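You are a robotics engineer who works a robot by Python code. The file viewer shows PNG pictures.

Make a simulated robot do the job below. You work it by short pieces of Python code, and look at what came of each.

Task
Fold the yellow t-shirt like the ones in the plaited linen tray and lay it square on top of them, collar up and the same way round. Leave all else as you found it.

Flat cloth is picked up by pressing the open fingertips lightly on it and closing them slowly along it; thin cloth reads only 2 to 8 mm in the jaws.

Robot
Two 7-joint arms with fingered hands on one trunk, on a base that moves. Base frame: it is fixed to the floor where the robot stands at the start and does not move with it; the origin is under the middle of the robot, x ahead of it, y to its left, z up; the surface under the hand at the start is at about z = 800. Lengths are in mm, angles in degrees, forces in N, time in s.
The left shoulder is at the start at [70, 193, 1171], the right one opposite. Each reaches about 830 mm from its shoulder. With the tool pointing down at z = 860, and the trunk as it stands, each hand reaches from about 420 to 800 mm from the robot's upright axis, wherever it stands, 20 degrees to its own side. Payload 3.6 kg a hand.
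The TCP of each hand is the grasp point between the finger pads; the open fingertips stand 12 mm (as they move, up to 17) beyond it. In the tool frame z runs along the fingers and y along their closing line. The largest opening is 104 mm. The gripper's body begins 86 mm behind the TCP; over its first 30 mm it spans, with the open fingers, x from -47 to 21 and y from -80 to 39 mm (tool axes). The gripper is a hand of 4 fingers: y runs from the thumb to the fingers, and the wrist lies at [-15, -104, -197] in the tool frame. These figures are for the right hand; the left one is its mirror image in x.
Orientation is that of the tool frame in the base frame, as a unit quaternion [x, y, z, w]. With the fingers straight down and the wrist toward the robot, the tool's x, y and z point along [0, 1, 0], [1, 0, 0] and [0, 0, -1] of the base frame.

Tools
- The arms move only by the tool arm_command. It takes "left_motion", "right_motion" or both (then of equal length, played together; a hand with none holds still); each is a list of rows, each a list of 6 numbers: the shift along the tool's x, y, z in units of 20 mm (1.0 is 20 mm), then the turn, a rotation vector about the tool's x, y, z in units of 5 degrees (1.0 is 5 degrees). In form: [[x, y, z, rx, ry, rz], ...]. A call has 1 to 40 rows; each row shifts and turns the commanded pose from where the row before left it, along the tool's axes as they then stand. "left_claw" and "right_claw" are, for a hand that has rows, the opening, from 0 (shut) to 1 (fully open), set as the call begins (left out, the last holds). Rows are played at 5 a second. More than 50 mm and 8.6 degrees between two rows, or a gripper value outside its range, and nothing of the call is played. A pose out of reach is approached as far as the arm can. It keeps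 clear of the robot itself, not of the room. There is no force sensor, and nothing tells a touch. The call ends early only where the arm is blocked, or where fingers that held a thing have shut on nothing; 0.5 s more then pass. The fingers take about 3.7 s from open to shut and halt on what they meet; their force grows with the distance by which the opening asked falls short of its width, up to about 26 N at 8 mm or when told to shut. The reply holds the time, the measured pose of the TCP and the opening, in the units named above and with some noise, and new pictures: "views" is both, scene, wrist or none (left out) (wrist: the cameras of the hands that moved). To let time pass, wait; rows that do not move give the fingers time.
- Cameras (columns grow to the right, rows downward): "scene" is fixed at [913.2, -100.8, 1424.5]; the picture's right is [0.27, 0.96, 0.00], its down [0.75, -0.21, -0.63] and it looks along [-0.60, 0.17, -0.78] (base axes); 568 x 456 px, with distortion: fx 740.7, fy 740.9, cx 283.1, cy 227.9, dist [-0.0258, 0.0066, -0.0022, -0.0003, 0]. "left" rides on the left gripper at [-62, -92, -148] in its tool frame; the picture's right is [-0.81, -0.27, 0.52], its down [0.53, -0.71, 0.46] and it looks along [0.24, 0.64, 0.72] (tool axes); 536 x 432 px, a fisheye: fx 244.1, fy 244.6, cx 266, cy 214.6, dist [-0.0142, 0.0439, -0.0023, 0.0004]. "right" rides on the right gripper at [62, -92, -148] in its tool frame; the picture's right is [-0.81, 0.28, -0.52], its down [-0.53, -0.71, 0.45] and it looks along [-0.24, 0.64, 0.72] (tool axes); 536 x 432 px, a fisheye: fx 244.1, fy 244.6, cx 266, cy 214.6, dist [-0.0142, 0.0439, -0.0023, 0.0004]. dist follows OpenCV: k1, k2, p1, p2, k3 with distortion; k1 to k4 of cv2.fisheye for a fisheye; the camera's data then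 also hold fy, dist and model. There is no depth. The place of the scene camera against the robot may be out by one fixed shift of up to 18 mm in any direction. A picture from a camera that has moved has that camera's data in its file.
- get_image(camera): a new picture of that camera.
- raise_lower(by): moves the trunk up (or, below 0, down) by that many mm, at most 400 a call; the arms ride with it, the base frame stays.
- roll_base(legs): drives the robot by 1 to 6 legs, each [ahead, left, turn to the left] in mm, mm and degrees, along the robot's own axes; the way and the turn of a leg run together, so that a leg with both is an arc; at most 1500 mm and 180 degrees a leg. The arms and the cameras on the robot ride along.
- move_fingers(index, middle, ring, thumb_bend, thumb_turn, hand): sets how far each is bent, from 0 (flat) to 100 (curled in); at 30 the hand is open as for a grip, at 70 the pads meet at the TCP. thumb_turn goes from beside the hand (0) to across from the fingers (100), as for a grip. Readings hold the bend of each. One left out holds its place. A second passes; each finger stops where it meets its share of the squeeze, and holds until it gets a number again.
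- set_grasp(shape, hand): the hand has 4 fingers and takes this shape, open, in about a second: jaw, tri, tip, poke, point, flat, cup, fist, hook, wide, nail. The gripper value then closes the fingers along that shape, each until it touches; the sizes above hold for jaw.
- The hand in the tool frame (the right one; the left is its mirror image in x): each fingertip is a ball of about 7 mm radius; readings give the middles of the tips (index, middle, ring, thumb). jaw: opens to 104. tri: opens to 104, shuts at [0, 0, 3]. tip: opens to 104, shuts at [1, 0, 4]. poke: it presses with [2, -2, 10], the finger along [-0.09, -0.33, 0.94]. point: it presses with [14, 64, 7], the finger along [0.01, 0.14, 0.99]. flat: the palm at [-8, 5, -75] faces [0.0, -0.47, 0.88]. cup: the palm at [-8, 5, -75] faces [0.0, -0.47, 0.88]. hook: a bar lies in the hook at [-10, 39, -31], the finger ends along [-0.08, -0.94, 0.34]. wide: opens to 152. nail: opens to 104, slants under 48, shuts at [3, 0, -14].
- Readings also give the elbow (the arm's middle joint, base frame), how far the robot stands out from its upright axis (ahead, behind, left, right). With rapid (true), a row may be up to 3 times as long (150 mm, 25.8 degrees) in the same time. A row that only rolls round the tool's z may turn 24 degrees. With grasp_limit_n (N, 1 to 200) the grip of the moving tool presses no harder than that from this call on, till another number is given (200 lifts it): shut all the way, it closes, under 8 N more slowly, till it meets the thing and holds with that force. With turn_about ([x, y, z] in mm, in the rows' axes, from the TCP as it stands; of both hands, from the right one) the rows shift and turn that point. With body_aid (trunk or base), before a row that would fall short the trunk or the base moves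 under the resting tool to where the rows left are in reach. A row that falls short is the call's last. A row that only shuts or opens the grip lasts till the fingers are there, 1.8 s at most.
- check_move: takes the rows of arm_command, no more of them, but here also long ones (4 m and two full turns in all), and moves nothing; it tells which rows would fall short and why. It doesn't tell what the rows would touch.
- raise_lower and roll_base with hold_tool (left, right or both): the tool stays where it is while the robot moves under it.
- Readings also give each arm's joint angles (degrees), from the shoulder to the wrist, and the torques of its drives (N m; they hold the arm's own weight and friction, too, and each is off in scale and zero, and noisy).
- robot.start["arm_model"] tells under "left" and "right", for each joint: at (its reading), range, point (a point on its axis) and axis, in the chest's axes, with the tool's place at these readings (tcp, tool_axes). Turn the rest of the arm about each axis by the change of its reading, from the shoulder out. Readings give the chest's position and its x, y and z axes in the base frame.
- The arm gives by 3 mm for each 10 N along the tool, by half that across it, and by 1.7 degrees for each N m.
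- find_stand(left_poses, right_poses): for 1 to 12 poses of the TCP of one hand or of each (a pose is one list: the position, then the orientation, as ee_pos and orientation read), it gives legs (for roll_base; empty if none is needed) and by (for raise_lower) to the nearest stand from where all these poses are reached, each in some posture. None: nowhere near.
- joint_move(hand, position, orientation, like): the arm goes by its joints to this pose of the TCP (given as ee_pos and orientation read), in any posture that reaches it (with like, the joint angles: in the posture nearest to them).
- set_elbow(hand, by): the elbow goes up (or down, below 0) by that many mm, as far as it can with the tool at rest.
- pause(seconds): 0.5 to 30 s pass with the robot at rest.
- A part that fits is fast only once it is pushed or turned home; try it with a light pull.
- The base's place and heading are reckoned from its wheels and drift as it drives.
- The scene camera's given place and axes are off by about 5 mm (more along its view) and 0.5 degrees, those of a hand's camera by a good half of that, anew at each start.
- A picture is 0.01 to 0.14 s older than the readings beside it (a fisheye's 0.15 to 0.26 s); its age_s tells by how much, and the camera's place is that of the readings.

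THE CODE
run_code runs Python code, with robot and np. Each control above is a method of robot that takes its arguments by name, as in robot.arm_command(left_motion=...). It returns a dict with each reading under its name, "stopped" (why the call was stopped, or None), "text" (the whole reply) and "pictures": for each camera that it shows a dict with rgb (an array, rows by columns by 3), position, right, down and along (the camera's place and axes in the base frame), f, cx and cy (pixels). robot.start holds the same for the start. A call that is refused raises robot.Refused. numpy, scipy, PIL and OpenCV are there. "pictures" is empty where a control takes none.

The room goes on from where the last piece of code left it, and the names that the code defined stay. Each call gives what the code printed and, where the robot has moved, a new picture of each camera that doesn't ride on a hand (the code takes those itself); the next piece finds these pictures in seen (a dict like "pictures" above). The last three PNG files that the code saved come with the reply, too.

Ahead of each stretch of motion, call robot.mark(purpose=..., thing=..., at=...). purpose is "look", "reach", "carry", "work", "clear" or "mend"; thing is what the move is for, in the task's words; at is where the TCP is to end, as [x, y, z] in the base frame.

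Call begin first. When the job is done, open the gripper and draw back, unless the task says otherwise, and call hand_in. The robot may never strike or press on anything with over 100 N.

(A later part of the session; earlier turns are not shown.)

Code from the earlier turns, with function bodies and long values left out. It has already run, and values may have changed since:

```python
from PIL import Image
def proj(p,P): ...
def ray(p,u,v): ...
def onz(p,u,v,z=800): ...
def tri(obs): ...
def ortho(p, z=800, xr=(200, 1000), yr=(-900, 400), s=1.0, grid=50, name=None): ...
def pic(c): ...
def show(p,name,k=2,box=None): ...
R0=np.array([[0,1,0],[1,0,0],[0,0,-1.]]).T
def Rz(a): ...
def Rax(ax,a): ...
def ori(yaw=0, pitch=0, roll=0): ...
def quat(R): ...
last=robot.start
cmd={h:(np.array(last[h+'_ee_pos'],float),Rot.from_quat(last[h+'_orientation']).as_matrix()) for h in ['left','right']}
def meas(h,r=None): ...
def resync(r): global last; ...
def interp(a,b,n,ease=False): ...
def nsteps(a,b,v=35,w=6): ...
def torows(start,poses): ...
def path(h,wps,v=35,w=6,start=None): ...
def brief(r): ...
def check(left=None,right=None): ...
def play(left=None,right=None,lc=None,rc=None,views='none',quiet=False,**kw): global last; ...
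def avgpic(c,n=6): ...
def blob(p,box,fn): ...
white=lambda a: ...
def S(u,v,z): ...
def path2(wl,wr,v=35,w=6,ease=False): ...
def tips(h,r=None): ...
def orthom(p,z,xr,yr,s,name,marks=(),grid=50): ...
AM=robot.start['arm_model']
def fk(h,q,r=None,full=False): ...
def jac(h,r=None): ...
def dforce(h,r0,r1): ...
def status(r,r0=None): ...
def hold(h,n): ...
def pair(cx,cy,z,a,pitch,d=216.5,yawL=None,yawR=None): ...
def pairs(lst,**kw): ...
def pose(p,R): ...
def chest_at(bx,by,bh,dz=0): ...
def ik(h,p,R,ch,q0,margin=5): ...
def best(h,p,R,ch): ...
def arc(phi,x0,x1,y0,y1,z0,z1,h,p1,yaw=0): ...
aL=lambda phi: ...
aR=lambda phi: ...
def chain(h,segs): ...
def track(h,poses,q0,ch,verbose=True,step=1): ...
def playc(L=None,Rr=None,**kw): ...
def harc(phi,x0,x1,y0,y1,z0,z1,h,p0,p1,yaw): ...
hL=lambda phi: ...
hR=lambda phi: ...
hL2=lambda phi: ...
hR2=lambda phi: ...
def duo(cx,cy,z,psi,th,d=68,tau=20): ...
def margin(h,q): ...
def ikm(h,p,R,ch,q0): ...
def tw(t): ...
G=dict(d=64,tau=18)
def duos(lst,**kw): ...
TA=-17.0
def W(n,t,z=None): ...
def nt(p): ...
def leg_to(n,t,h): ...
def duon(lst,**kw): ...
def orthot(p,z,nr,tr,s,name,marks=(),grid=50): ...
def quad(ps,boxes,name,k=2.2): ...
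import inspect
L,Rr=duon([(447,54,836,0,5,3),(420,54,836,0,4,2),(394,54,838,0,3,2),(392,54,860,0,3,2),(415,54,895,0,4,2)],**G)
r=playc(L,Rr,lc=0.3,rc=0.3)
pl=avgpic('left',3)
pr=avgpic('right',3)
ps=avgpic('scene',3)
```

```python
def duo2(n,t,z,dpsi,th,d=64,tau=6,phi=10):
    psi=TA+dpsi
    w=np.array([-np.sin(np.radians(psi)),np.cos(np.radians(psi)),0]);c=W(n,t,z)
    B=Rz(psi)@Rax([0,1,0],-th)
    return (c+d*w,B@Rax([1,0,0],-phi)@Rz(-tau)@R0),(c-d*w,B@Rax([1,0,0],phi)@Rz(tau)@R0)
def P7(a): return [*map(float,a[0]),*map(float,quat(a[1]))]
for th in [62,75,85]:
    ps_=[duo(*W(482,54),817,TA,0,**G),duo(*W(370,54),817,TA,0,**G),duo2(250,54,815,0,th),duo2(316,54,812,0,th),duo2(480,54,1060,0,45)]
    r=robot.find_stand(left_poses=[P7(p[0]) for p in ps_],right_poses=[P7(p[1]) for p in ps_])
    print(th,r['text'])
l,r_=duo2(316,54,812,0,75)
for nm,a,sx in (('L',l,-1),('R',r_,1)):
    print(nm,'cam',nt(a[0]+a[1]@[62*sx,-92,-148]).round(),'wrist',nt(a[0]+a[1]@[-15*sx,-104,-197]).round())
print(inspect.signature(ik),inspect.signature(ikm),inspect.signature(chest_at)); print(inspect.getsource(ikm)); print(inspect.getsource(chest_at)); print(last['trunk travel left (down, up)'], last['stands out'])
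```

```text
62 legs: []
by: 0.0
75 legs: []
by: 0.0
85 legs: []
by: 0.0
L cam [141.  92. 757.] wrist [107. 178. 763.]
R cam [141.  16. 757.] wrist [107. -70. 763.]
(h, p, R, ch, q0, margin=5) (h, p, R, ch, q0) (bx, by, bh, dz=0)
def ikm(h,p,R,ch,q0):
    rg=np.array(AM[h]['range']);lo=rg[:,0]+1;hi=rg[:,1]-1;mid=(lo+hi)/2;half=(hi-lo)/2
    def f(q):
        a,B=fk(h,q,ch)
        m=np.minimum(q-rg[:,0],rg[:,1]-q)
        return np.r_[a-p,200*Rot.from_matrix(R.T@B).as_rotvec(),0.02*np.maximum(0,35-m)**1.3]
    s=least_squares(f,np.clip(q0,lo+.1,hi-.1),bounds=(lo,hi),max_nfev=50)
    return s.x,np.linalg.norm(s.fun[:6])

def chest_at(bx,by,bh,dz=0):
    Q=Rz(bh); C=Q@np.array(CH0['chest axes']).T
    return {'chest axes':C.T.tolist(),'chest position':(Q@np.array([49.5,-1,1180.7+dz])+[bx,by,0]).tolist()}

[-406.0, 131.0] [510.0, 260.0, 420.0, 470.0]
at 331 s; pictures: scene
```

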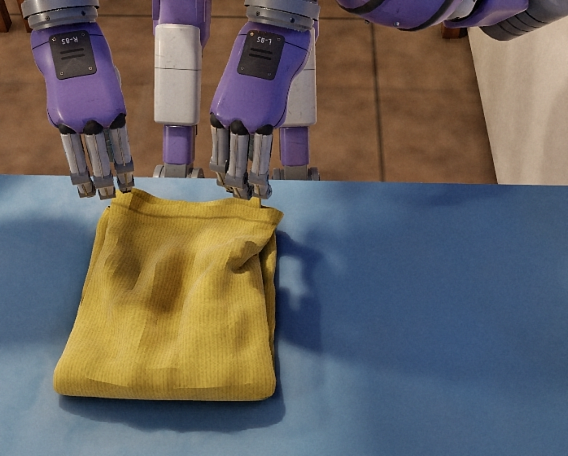

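```python
print(np.array(AM['right']['range']).T)
q0={h:np.array(last[h+'_joint angles']) for h in cmd}
for nb in [-160,-220,-280]:
  for dz in [0,-120]:
    b=W(nb,54);ch=chest_at(b[0],b[1],TA,dz)
    print('nb',nb,'dz',dz)
    for nm,pp in (('press',duo(*W(482,54),817,TA,0,**G)),('pre62',duo2(255,54,830,0,62)),('gr62',duo2(316,54,812,0,62)),('gr78',duo2(316,54,812,0,78)),('hang',duo2(450,54,1070,0,45))):
        out=[]
        for h,a in zip(('left','right'),pp):
            q,e=ikm(h,a[0],a[1],ch,q0[h]); out.append(f'{np.round(q).astype(int).tolist()} e={e:.0f}')
        print('   ',nm,*out)
```

```text
[[ -66.  -23. -147.    2. -164. -115. -172.]
 [ 170.  147.  147.  144.  164.  115.  172.]]
nb -160 dz 0
    press [84, 23, -62, 75, 39, -60, 30] e=0 [104, 26, -98, 75, 54, -45, 48] e=0
    pre62 [28, 40, -64, 115, -93, -58, 110] e=0 [55, 43, -97, 115, -80, -80, 111] e=0
    gr62 [31, 34, -57, 104, -93, -49, 115] e=0 [66, 39, -103, 104, -73, -80, 119] e=0
    gr78 [31, 28, -55, 88, -121, -59, 135] e=0 [53, 34, -89, 88, -97, -80, 127] e=0
    hang [68, 28, -37, 121, 1, -64, 45] e=0 [111, 45, -90, 121, 1, -64, 91] e=0
nb -160 dz -120
    press [87, 20, -46, 83, 39, -80, 23] e=0 [115, 30, -93, 83, 64, -57, 44] e=0
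    pre62 [21, 40, -49, 139, -73, -50, 82] e=0 [62, 49, -93, 138, -69, -80, 93] e=0
    gr62 [26, 34, -43, 128, -68, -41, 83] e=0 [76, 47, -101, 128, -61, -80, 103] e=0
    gr78 [18, 23, -33, 116, -120, -32, 122] e=0 [66, 44, -96, 116, -84, -80, 110] e=0
    hang [83, 20, -29, 120, 12, -80, 35] e=0 [123, 44, -80, 120, 22, -67, 79] e=0
nb -220 dz 0
    press [92, 14, -66, 50, 49, -51, 18] e=0 [103, 16, -92, 50, 66, -41, 26] e=0
    pre62 [32, 36, -58, 108, -89, -50, 111] e=0 [67, 40, -103, 108, -71, -80, 116] e=0
    gr62 [38, 30, -54, 96, -92, -44, 118] e=0 [78, 34, -111, 96, -64, -80, 126] e=0
    gr78 [41, 25, -58, 79, -116, -59, 138] e=0 [63, 30, -95, 79, -90, -80, 133] e=0
    hang [74, 25, -38, 107, 3, -56, 43] e=0 [109, 41, -86, 107, 2, -55, 87] e=0
nb -220 dz -120
    press [95, 14, -50, 61, 43, -70, 16] e=0 [115, 20, -91, 61, 72, -53, 28] e=0
    pre62 [27, 34, -43, 131, -63, -43, 78] e=0 [77, 48, -99, 131, -59, -80, 101] e=0
    gr62 [39, 34, -47, 119, -63, -42, 87] e=0 [84, 44, -102, 119, -54, -75, 109] e=0
    gr78 [31, 25, -38, 107, -110, -35, 120] e=0 [74, 41, -96, 107, -78, -77, 116] e=0
    hang [92, 24, -38, 105, 16, -68, 41] e=0 [123, 40, -82, 105, 22, -57, 76] e=0
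nb -280 dz 0
    press [101, -2, -70, 11, 69, -37, -6] e=18 [102, -2, -88, 11, 87, -35, -5] e=18
    pre62 [39, 32, -55, 100, -87, -44, 114] e=0 [79, 36, -110, 100, -63, -79, 124] e=0
    gr62 [37, 17, -36, 85, -110, -27, 128] e=0 [78, 31, -104, 85, -64, -70, 131] e=0
    gr78 [50, 21, -61, 67, -115, -58, 144] e=0 [66, 24, -91, 67, -90, -74, 140] e=0
    hang [80, 20, -38, 91, 5, -47, 40] e=0 [109, 34, -85, 91, 4, -45, 85] e=0
nb -280 dz -120
    press [112, -2, -68, 12, 71, -51, -6] e=3 [114, -2, -87, 12, 89, -49, -5] e=3
    pre62 [41, 35, -48, 122, -58, -44, 83] e=0 [86, 45, -102, 122, -52, -76, 108] e=0
    gr62 [48, 31, -47, 108, -60, -38, 89] e=0 [87, 41, -99, 108, -51, -68, 114] e=0
    gr78 [42, 24, -42, 96, -107, -36, 124] e=0 [72, 37, -86, 96, -79, -66, 121] e=0
    hang [95, 19, -37, 89, 16, -59, 34] e=0 [119, 33, -77, 89, 23, -49, 68] e=0
at 331 s; pictures: none, as the robot has not moved
```

```python
full=duon([(478,54,870,0,2,4),(482,54,832,0,0,3),(482,54,817,0,0,3),(426,54,817,0,0,7),(370,54,817,0,0,7),(368,54,870,0,2,3)],**G)
t=check(*full);print(t.split('\n')[0])
if t.startswith('every'):
    robot.mark(purpose='carry',thing='yellow t-shirt: slide the folded shirt to the table edge to grip it',at=W(370,118,817).tolist())
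    r0=last
    L,Rr=duon([(478,54,870,0,2,4),(482,54,832,0,0,3),(482,54,817,0,0,3)],**G)
    r=playc(L,Rr,quiet=True); status(r,r0)
    pl=avgpic('left',2);ps=avgpic('scene',2)
    orthot(ps,815,(280,680),(-120,220),2.5,'a.png',grid=25)
    show(pl,'c.png',2)
```

```text
every row is in reach
  left [495.9 -28.8 820.7] err [ 0.5 -0.7  3.7] open 32.7 tipz [817.1 817.6 820.6 817.9] F [ 0.8 -0.9  2.5]
  right [ 458.8 -150.4  819.2] err [0.8 0.1 2.2] open 30.8 tipz [815.1 816.2 819.6 815.9] F [1.1 0.7 1.2]
at 333 s; pictures: scene, a.png, c.png
```

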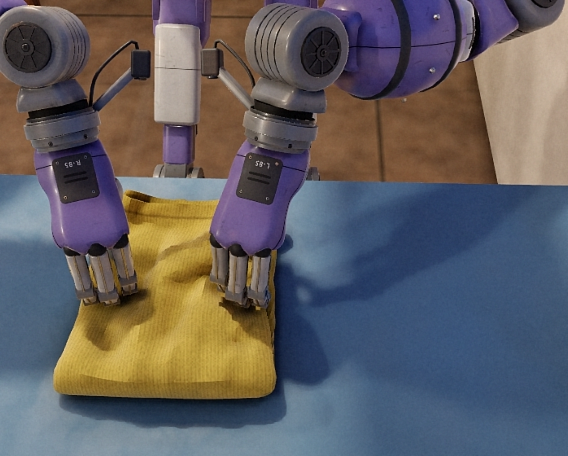

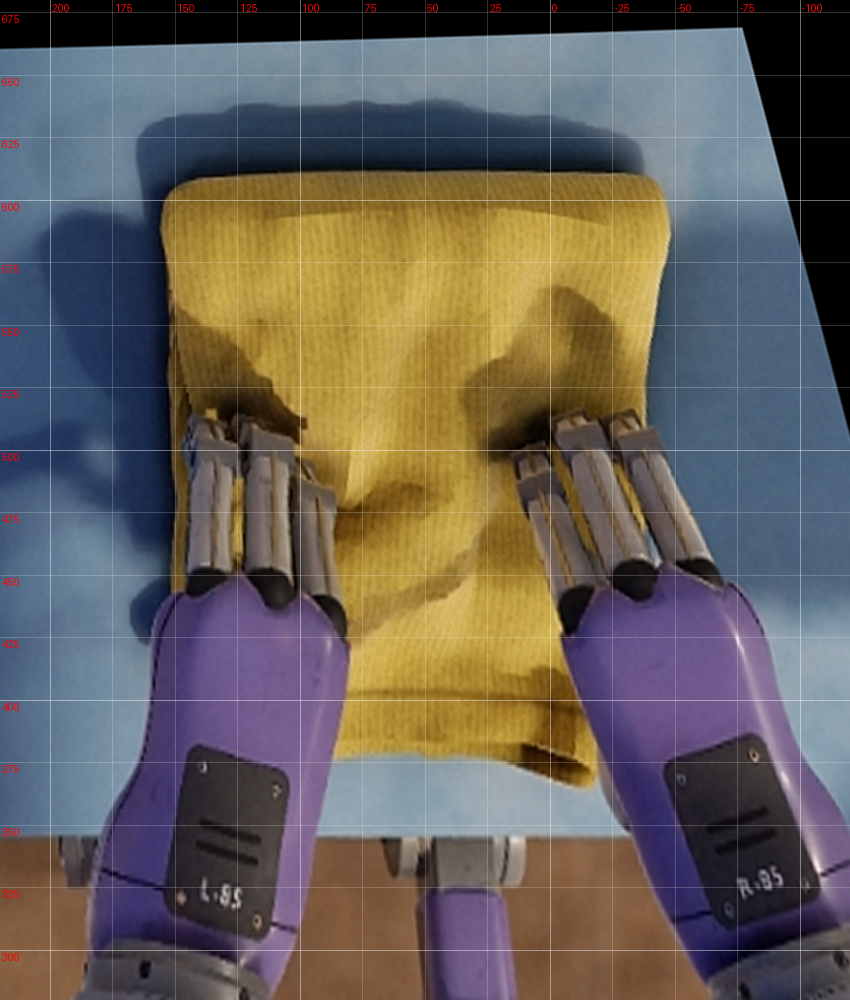

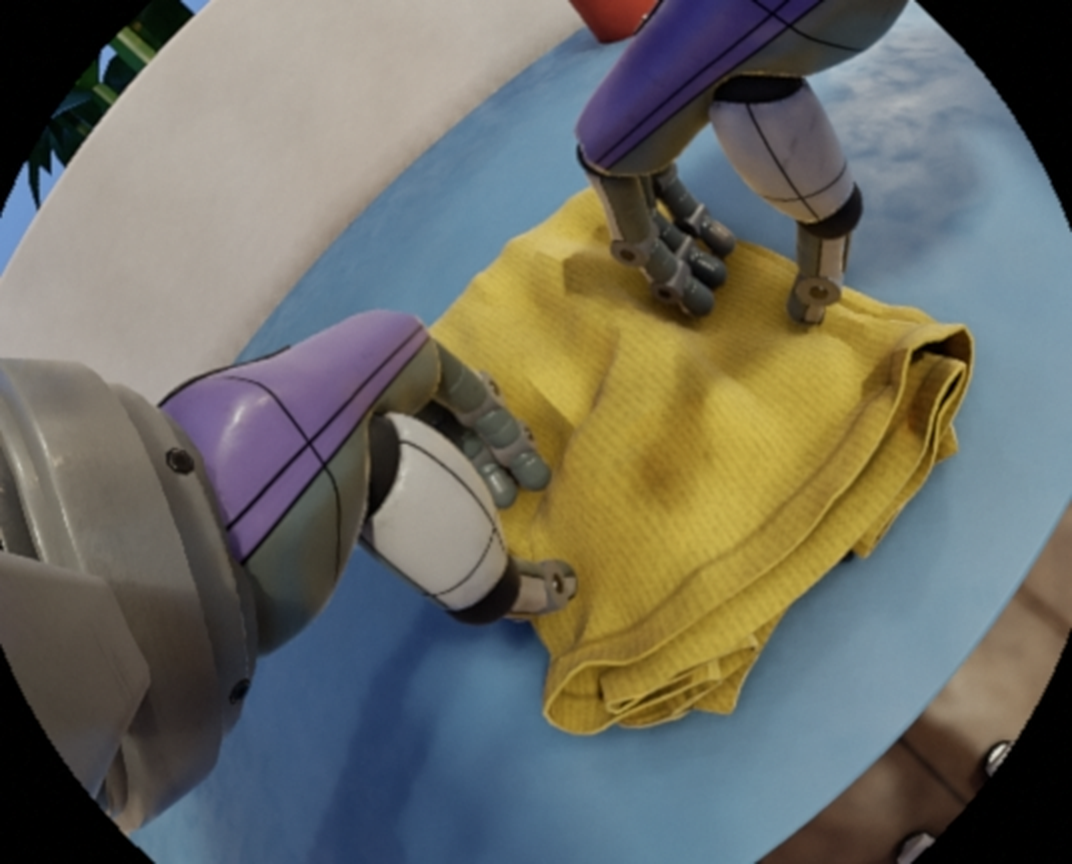

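```python
plA=pl
L,Rr=duon([(437,54,817,0,0,6)],**G)
r=playc(L,Rr,quiet=True); status(r,r0)
pl=avgpic('left',2);ps=avgpic('scene',2)
orthot(ps,815,(280,680),(-120,220),2.5,'a.png',grid=25)
show(pl,'c.png',2)
```

```text
left [453.8 -15.5 820.2] err [ 1.4 -0.6  3.2] open 30.0 tipz [816.7 816.7 820.2 817.4] F [ 4.7 -2.   4.2]
  right [ 417.8 -137.7  819.1] err [ 2.8 -0.4  2.1] open 30.8 tipz [815.1 815.3 819.6 815.6] F [7.1 1.9 0.2]
at 335 s; pictures: scene, a.png, c.png
```

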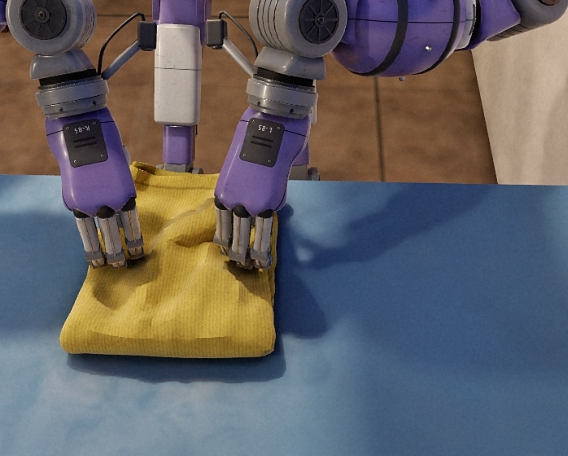

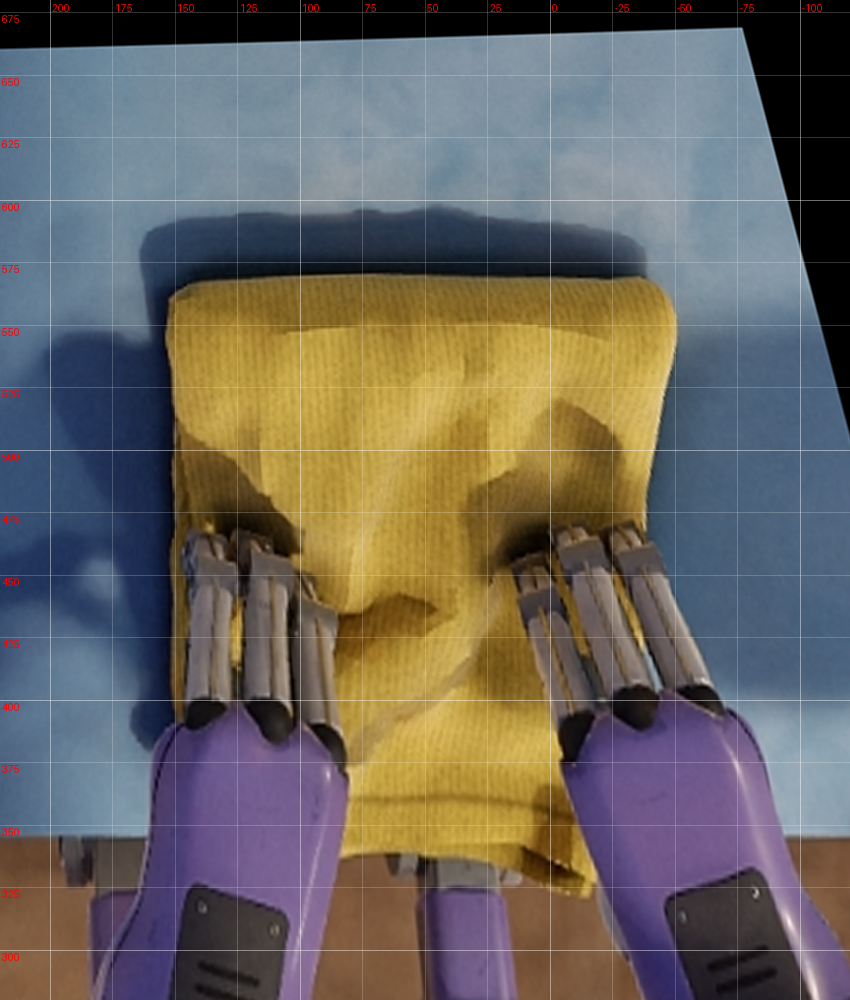

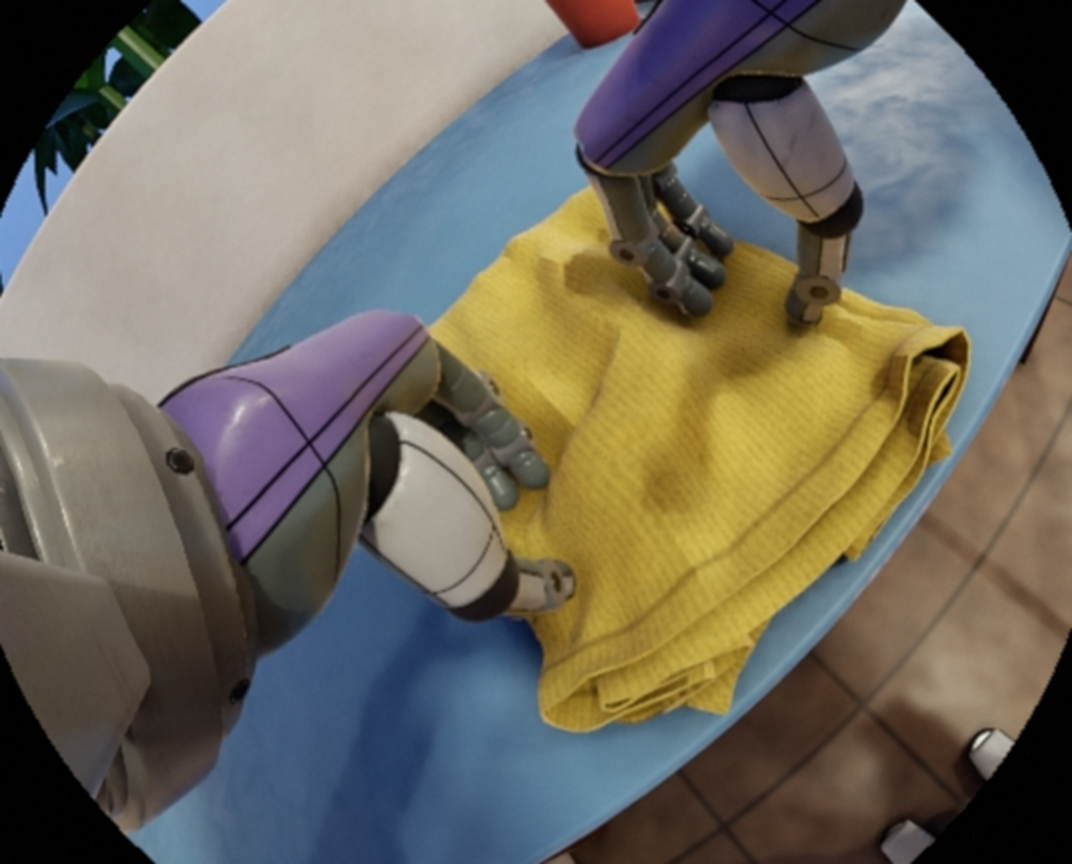

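```python
L,Rr=duon([(369,54,817,0,0,8),(369,54,835,0,0,2),(372,54,880,0,2,2)],**G)
r=playc(L,Rr,quiet=True); status(r,r0)
pl=avgpic('left',3);pr=avgpic('right',3)
orthot(pl,812,(240,560),(-120,220),2.8,'a.png',grid=25)
robot.mark(purpose='reach',thing='yellow t-shirt: collar end over the table edge',at=W(318,118,812).tolist())
r=robot.roll_base(legs=[leg_to(-205,54,TA)]); resync(r); brief(r)
print({h:(np.round(nt(cmd[h][0]),1)) for h in cmd})
pl=avgpic('left',3);pr=avgpic('right',3);ps=avgpic('scene',2)
show(pl,'b.png',2);show(ps,'c.png',2)
```

```text
left [390.1   4.8 879.4] err [-0.1  0.7 -0.6] open 29.6 tipz [875.8 876.4 880.1 876.7] F [0.3 1.  0.9]
  right [ 352.8 -119.2  878.6] err [-0.  -0.9 -1.4] open 30.4 tipz [875.4 875.3 879.8 874.8] F [ 2.5  0.6 -1.3]
t=340.5 stopped=None
 left: [219.5  53.  879.6] err=[0. 0. 0.] ang=0.0 open=30.0 elbow=[129.0, 388.0, 949.0] q=[58.4, 34.7, -51.0, 137.8, 20.7, -95.5, 48.2]
 right: [182.2 -71.  878.8] err=[0. 0. 0.] ang=0.0 open=30.4 elbow=[-19.0, -354.0, 1129.0] q=[109.0, 47.1, -104.8, 138.5, 30.6, -74.5, 84.3]
 base=[-187.8, 117.0, -17.3] chest=[-137.5, 102.7, 1181.4]
{'left': array([194.4, 114.9, 879.6]), 'right': array([195. , -14.6, 878.8])}
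at 340 s; pictures: scene, a.png, b.png, c.png
```

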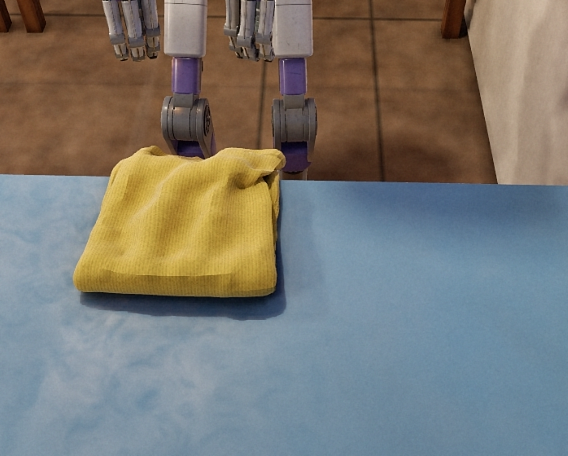

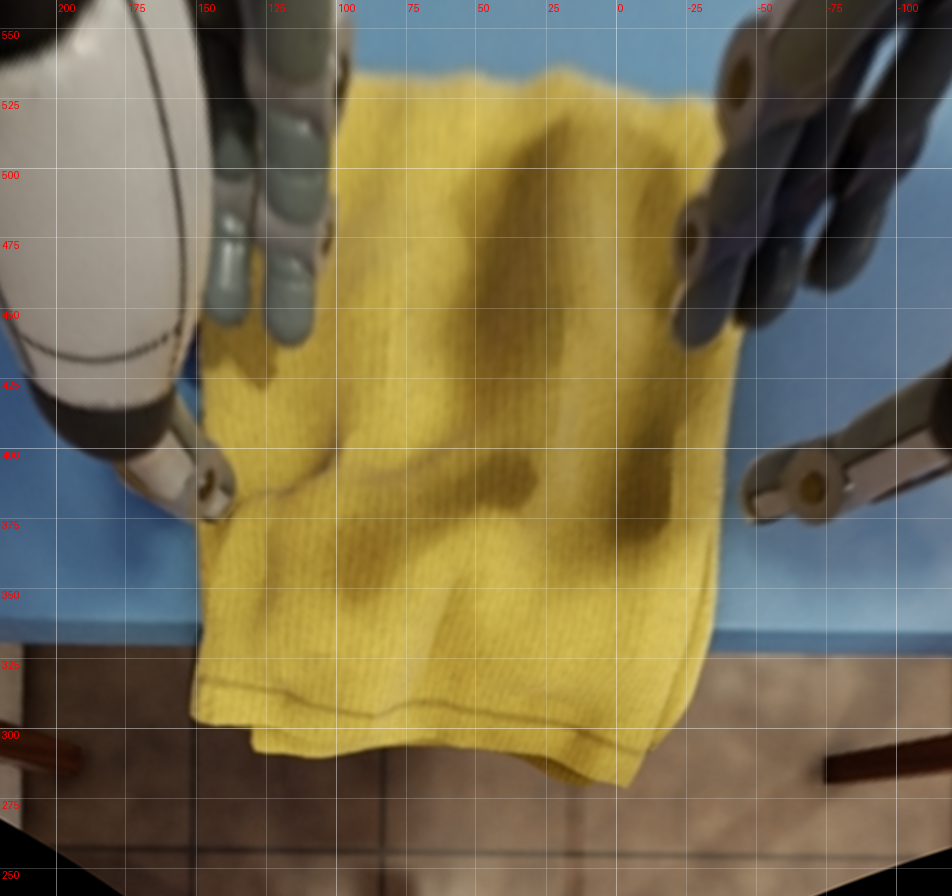

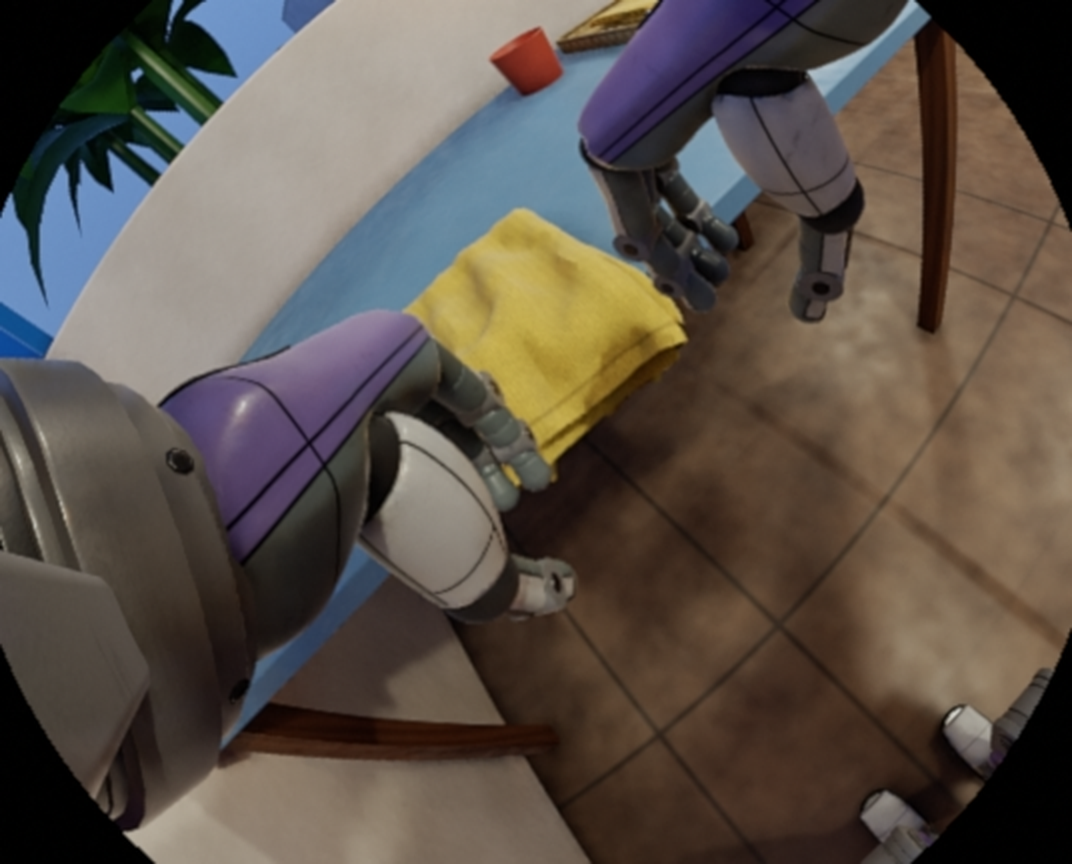

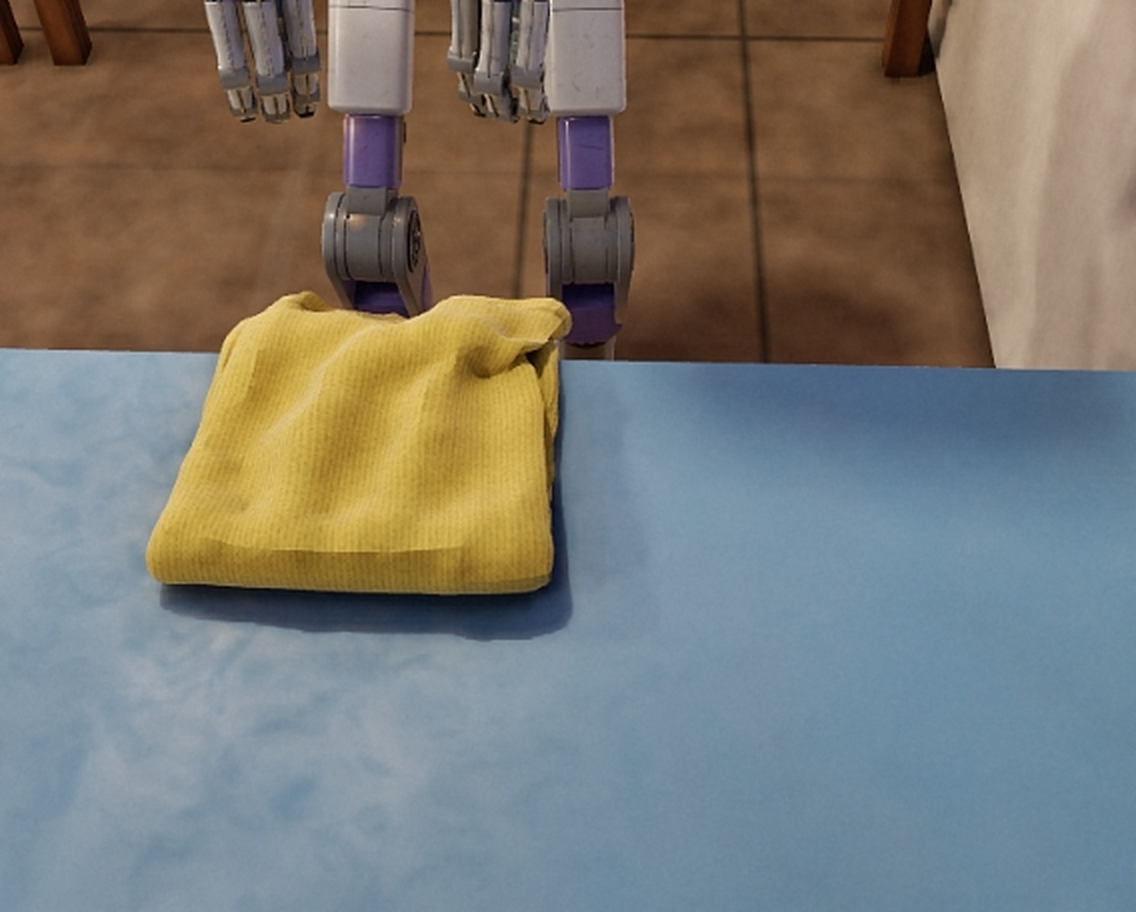

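```python
def d2path(lst,start=None):
    # lst: (n,t,z,dpsi,th,k[,dict]) ; interpolates the parameters
    L=[];Rr=[];prev=start
    for x in lst:
        st=np.array(x[:5],float);k=x[5];g=dict(d=64,tau=6,phi=10);g.update(x[6] if len(x)>6 else {})
        st=np.r_[st,g['d'],g['tau'],g['phi']]
        if prev is None:
            l,r_=duo2(*st);L+=interp(cmd['left'],l,k);Rr+=interp(cmd['right'],r_,k)
        else:
            for i in range(1,k+1):
                l,r_=duo2(*(prev+(st-prev)*i/k));L.append(l);Rr.append(r_)
        prev=st
    return L,Rr
pre=[(225,55,860,0,22,4,dict(tau=14,phi=4)),(240,56,805,0,66,7)]
rest=[(318,56,805,0,68,5),(322,56,850,0,62,3),(370,56,950,0,52,4),(440,56,1060,0,42,5)]
print(check(*d2path(pre+rest)))
```

```text
every row is in reach
left fingertips at the last pose, as now bent (base frame): [[471.0, -28.0, 1073.0], [478.0, -13.0, 1072.0], [485.0, 3.0, 1074.0], [443.0, -7.0, 1042.0]]
right fingertips at the last pose, as now bent (base frame): [[438.0, -132.0, 1073.0], [436.0, -149.0, 1072.0], [432.0, -166.0, 1075.0], [403.0, -133.0, 1042.0]]
at 340 s; pictures: scene
```

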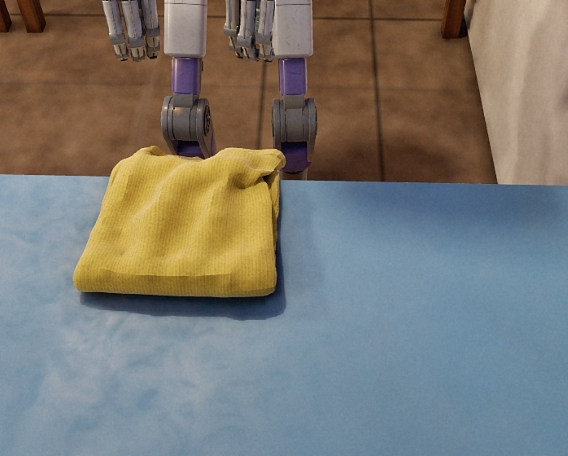

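```python
r=playc(*d2path(pre),lc=0.9,rc=0.9)
pl=avgpic('left',4);pr=avgpic('right',4);ps=avgpic('scene',2)
show(pl,'a.png',2);show(pr,'b.png',2);show(ps,'c.png',2)
print(nt(pl['position']),nt(pr['position']))
for h in cmd: print(h,np.array([nt(x) for x in tips(h)]).round())
```

```text
t=343.0 stopped=None
 left: [264.6  44.6 804.6] err=[ 0.   0.  -0.4] ang=0.1 open=94.6 elbow=[1.0, 421.0, 899.0] q=[29.1, 33.8, -59.8, 101.6, -102.2, -55.2, 120.6]
 right: [227.6 -77.8 804.3] err=[ 0.4  0.  -0.7] ang=0.4 open=95.4 elbow=[-47.0, -290.0, 972.0] q=[73.5, 34.5, -119.6, 101.3, -72.5, -94.1, 123.5]
 base=[-188.2, 117.1, -17.3] chest=[-137.3, 102.7, 1181.4]
[ 58.01919974  96.16513121 777.7       ] [ 58.45701907  16.40813582 777.2       ]
left [[262. 108. 851.]
 [267. 124. 852.]
 [268. 143. 855.]
 [221. 126. 754.]]
right [[263.   4. 853.]
 [266. -13. 852.]
 [268. -30. 854.]
 [222. -14. 753.]]
at 343 s; pictures: scene, a.png, b.png, c.png
```

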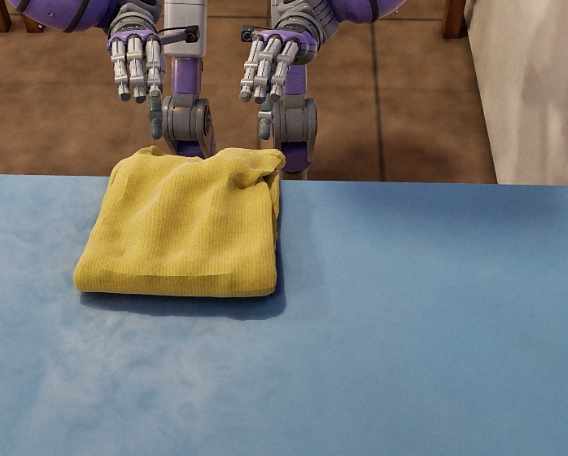

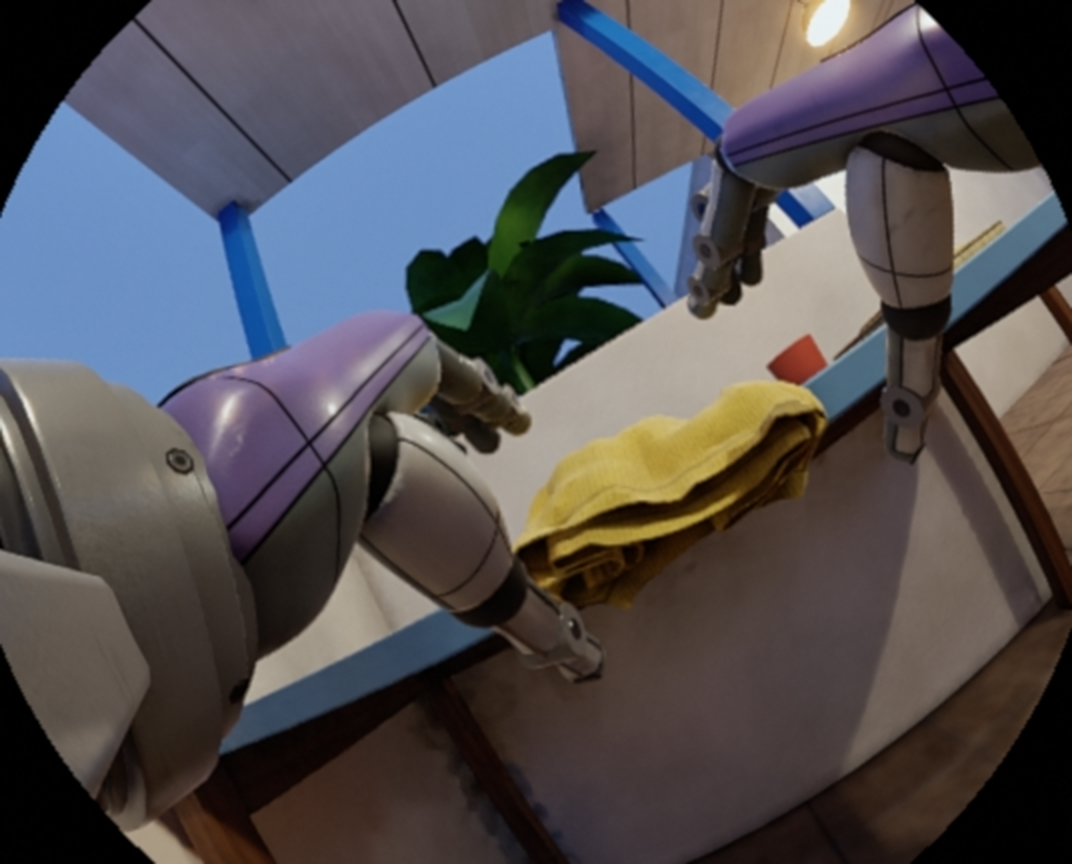

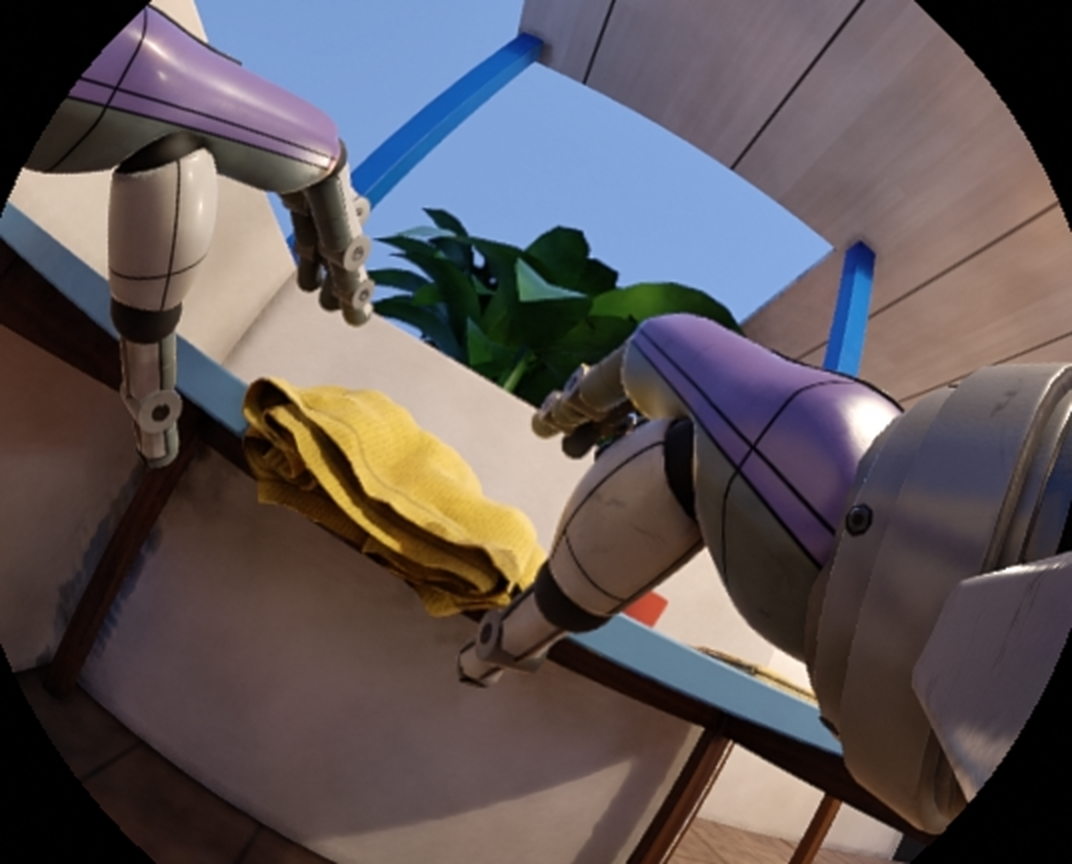

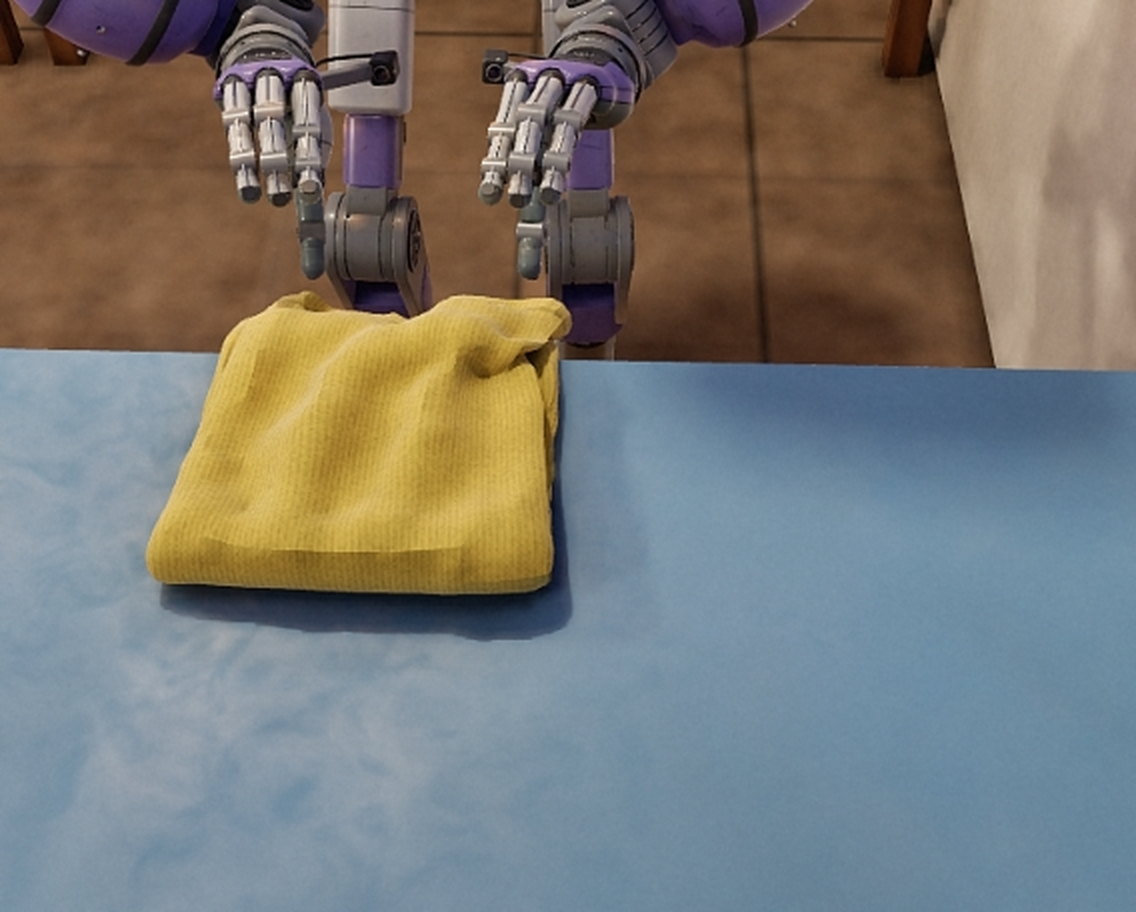

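```python
from PIL import ImageDraw
import cv2
def front(p,n,tr,zr,s,grid=25):
    T,Z=np.meshgrid(tr[1]-np.arange(int((tr[1]-tr[0])*s))/s,zr[1]-np.arange(int((zr[1]-zr[0])*s))/s)
    P=np.stack([np.full_like(T,n),T,Z],-1)@Rz(TA).T
    u,v,ok=proj(p,P)
    im=cv2.remap(p['rgb'],u.astype(np.float32),v.astype(np.float32),cv2.INTER_CUBIC);im[~ok]=0
    I=Image.fromarray(im);D=ImageDraw.Draw(I,'RGBA')
    for t in range(int(np.ceil(tr[0]/grid))*grid,int(tr[1])+1,grid):
        c=(tr[1]-t)*s;D.line([c,0,c,I.size[1]],fill=(255,255,255,70));D.text((c+2,2),str(t),fill=(255,0,0))
    for z in range(int(np.ceil(zr[0]/grid))*grid,int(zr[1])+1,grid):
        c=(zr[1]-z)*s;D.line([0,c,I.size[0],c],fill=(255,255,255,70));D.text((2,c+2),str(z),fill=(255,0,0))
    return I
def stack(ims,name):
    I=Image.new('RGB',(max(m.size[0] for m in ims),sum(m.size[1] for m in ims)));y=0
    for m in ims: I.paste(m,(0,y));y+=m.size[1]
    I.save(name)
def brighten(p,g=0.6):
    q=dict(p);q['rgb']=(255*(p['rgb']/255.)**g).astype(np.uint8);return q
stack([front(brighten(pl),295,(-80,190),(735,860),4),front(brighten(pr),295,(-80,190),(735,860),4)],'a.png')
# table edge: ortho at the top surface from the scene + from hand cameras as a vertical plane
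stack([front(brighten(pl),335,(-250,350),(735,860),1.8),front(brighten(pr),335,(-250,350),(735,860),1.8)],'b.png')
# check of the odometry against the scene camera: projected fingertips
I=Image.fromarray(ps['rgb']).crop((90,30,310,190)).resize((1100,800),Image.LANCZOS);D=ImageDraw.Draw(I)
for h in cmd:
    for x in tips(h):
        u,v,_=proj(ps,x);D.ellipse([(u+.5-90)*5-4,(v+.5-30)*5-4,(u+.5-90)*5+4,(v+.5-30)*5+4],outline=(255,0,0),width=2)
I.save('c.png')
```

```text
at 343 s; pictures: a.png, b.png, c.png
```

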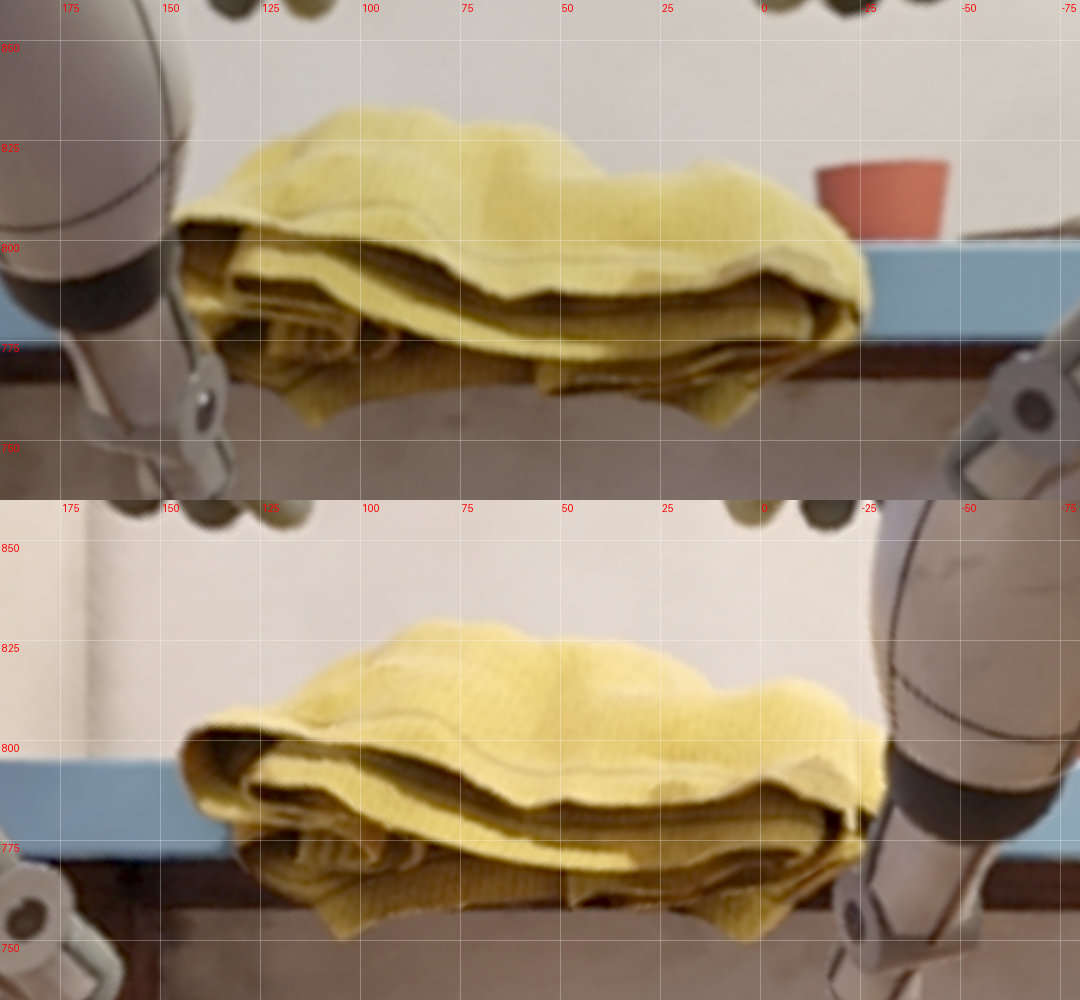

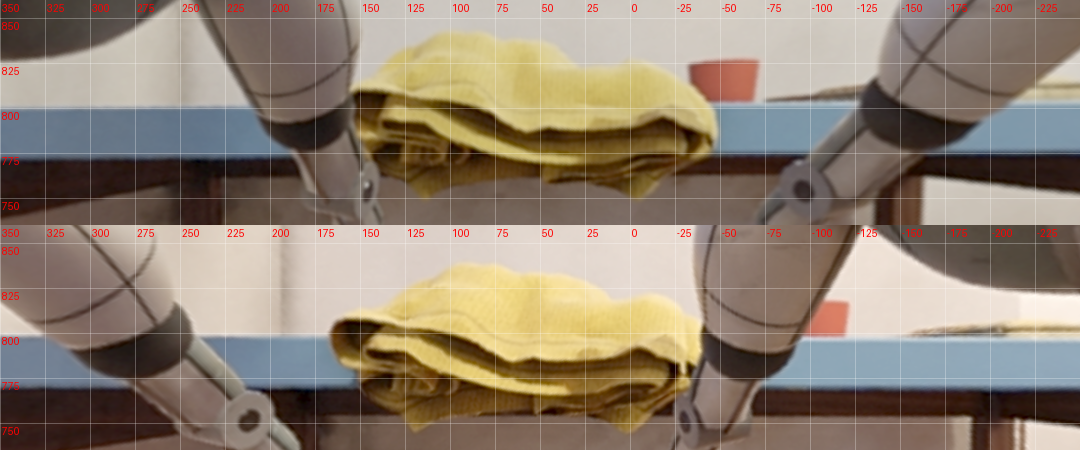

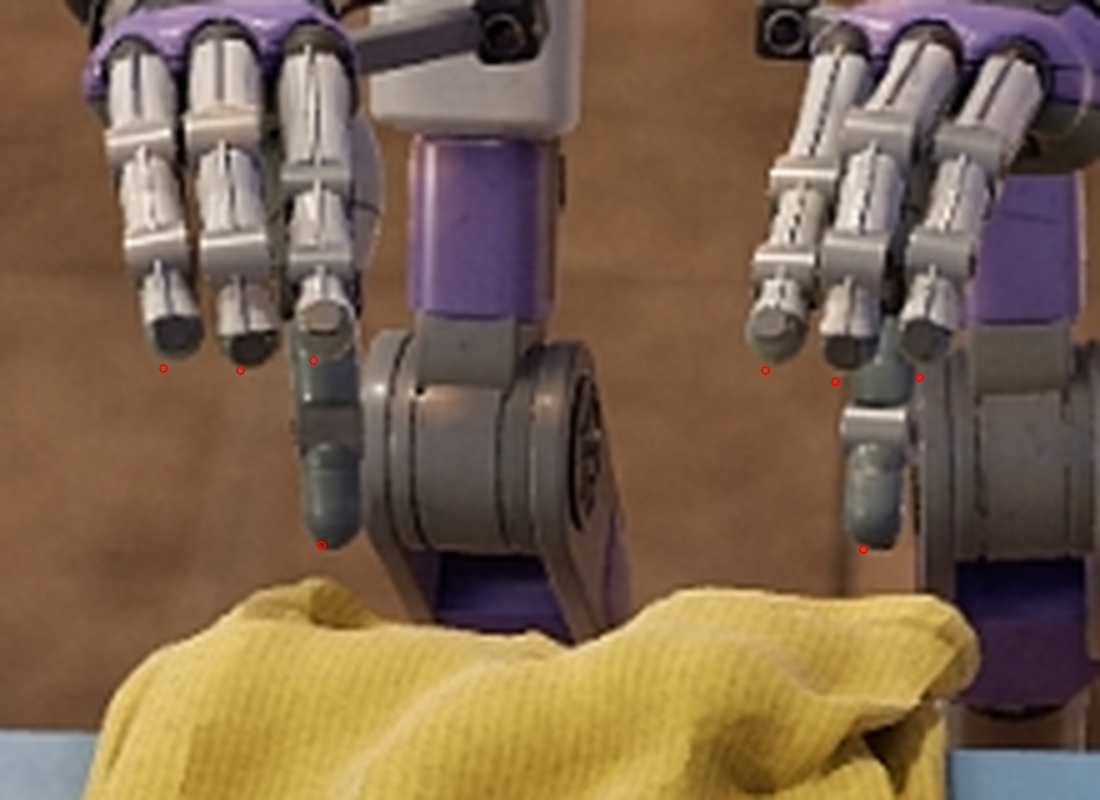

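```python
g=dict(d=62,tau=5,phi=11)
a=[(275,59,798,0,80,4,g),(337,59,798,0,80,6,g)]
b=[(327,59,808,0,78,10,g),(330,59,850,0,66,3,g),(375,59,950,0,52,4,g),(440,59,1060,0,42,5,g)]
t=check(*d2path(a+b));print(t.split('\n')[0])
if t.startswith('every'):
    r0=last
    r=playc(*d2path(a),lc=1.0,rc=1.0); status(r,r0)
    for h in cmd: print(h,np.array([nt(x) for x in tips(h)]).round())
    pl=avgpic('left',4);pr=avgpic('right',4);ps=avgpic('scene',2)
    show(brighten(pl,.7),'a.png',2);show(brighten(pr,.7),'b.png',2);show(ps,'c.png',4,(50,60,330,320))
```

```text
every row is in reach
t=345.5 stopped=None
 left: [357.9  17.2 797.9] err=[ 0.2  0.  -0.1] ang=0.1 open=101.1 elbow=[63.0, 344.0, 892.0] q=[45.5, 22.7, -63.5, 69.6, -116.7, -65.1, 144.0]
 right: [ 321.5 -101.   797.5] err=[ 0.1  0.4 -0.5] ang=0.3 open=100.3 elbow=[-18.0, -240.0, 950.0] q=[71.5, 23.5, -111.4, 69.4, -79.7, -90.2, 140.6]
 base=[-188.2, 117.1, -17.3] chest=[-137.4, 102.7, 1181.2]
  left [357.9  17.2 797.9] err [ 0.2  0.  -0.1] open 101.1 tipz [851.4 855.5 858.1 739.6] F [-7.4  4.1 -0.2]
  right [ 321.5 -101.   797.5] err [ 0.1  0.4 -0.5] open 100.3 tipz [852.7 855.4 857.2 738.6] F [-7.1 -0.3  0.9]
left [[349. 110. 851.]
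 [352. 126. 856.]
 [353. 143. 858.]
 [330. 125. 740.]]
right [[348.   9. 853.]
 [353.  -7. 855.]
 [353. -25. 857.]
 [329.  -7. 739.]]
at 347 s; pictures: scene, a.png, b.png, c.png
```

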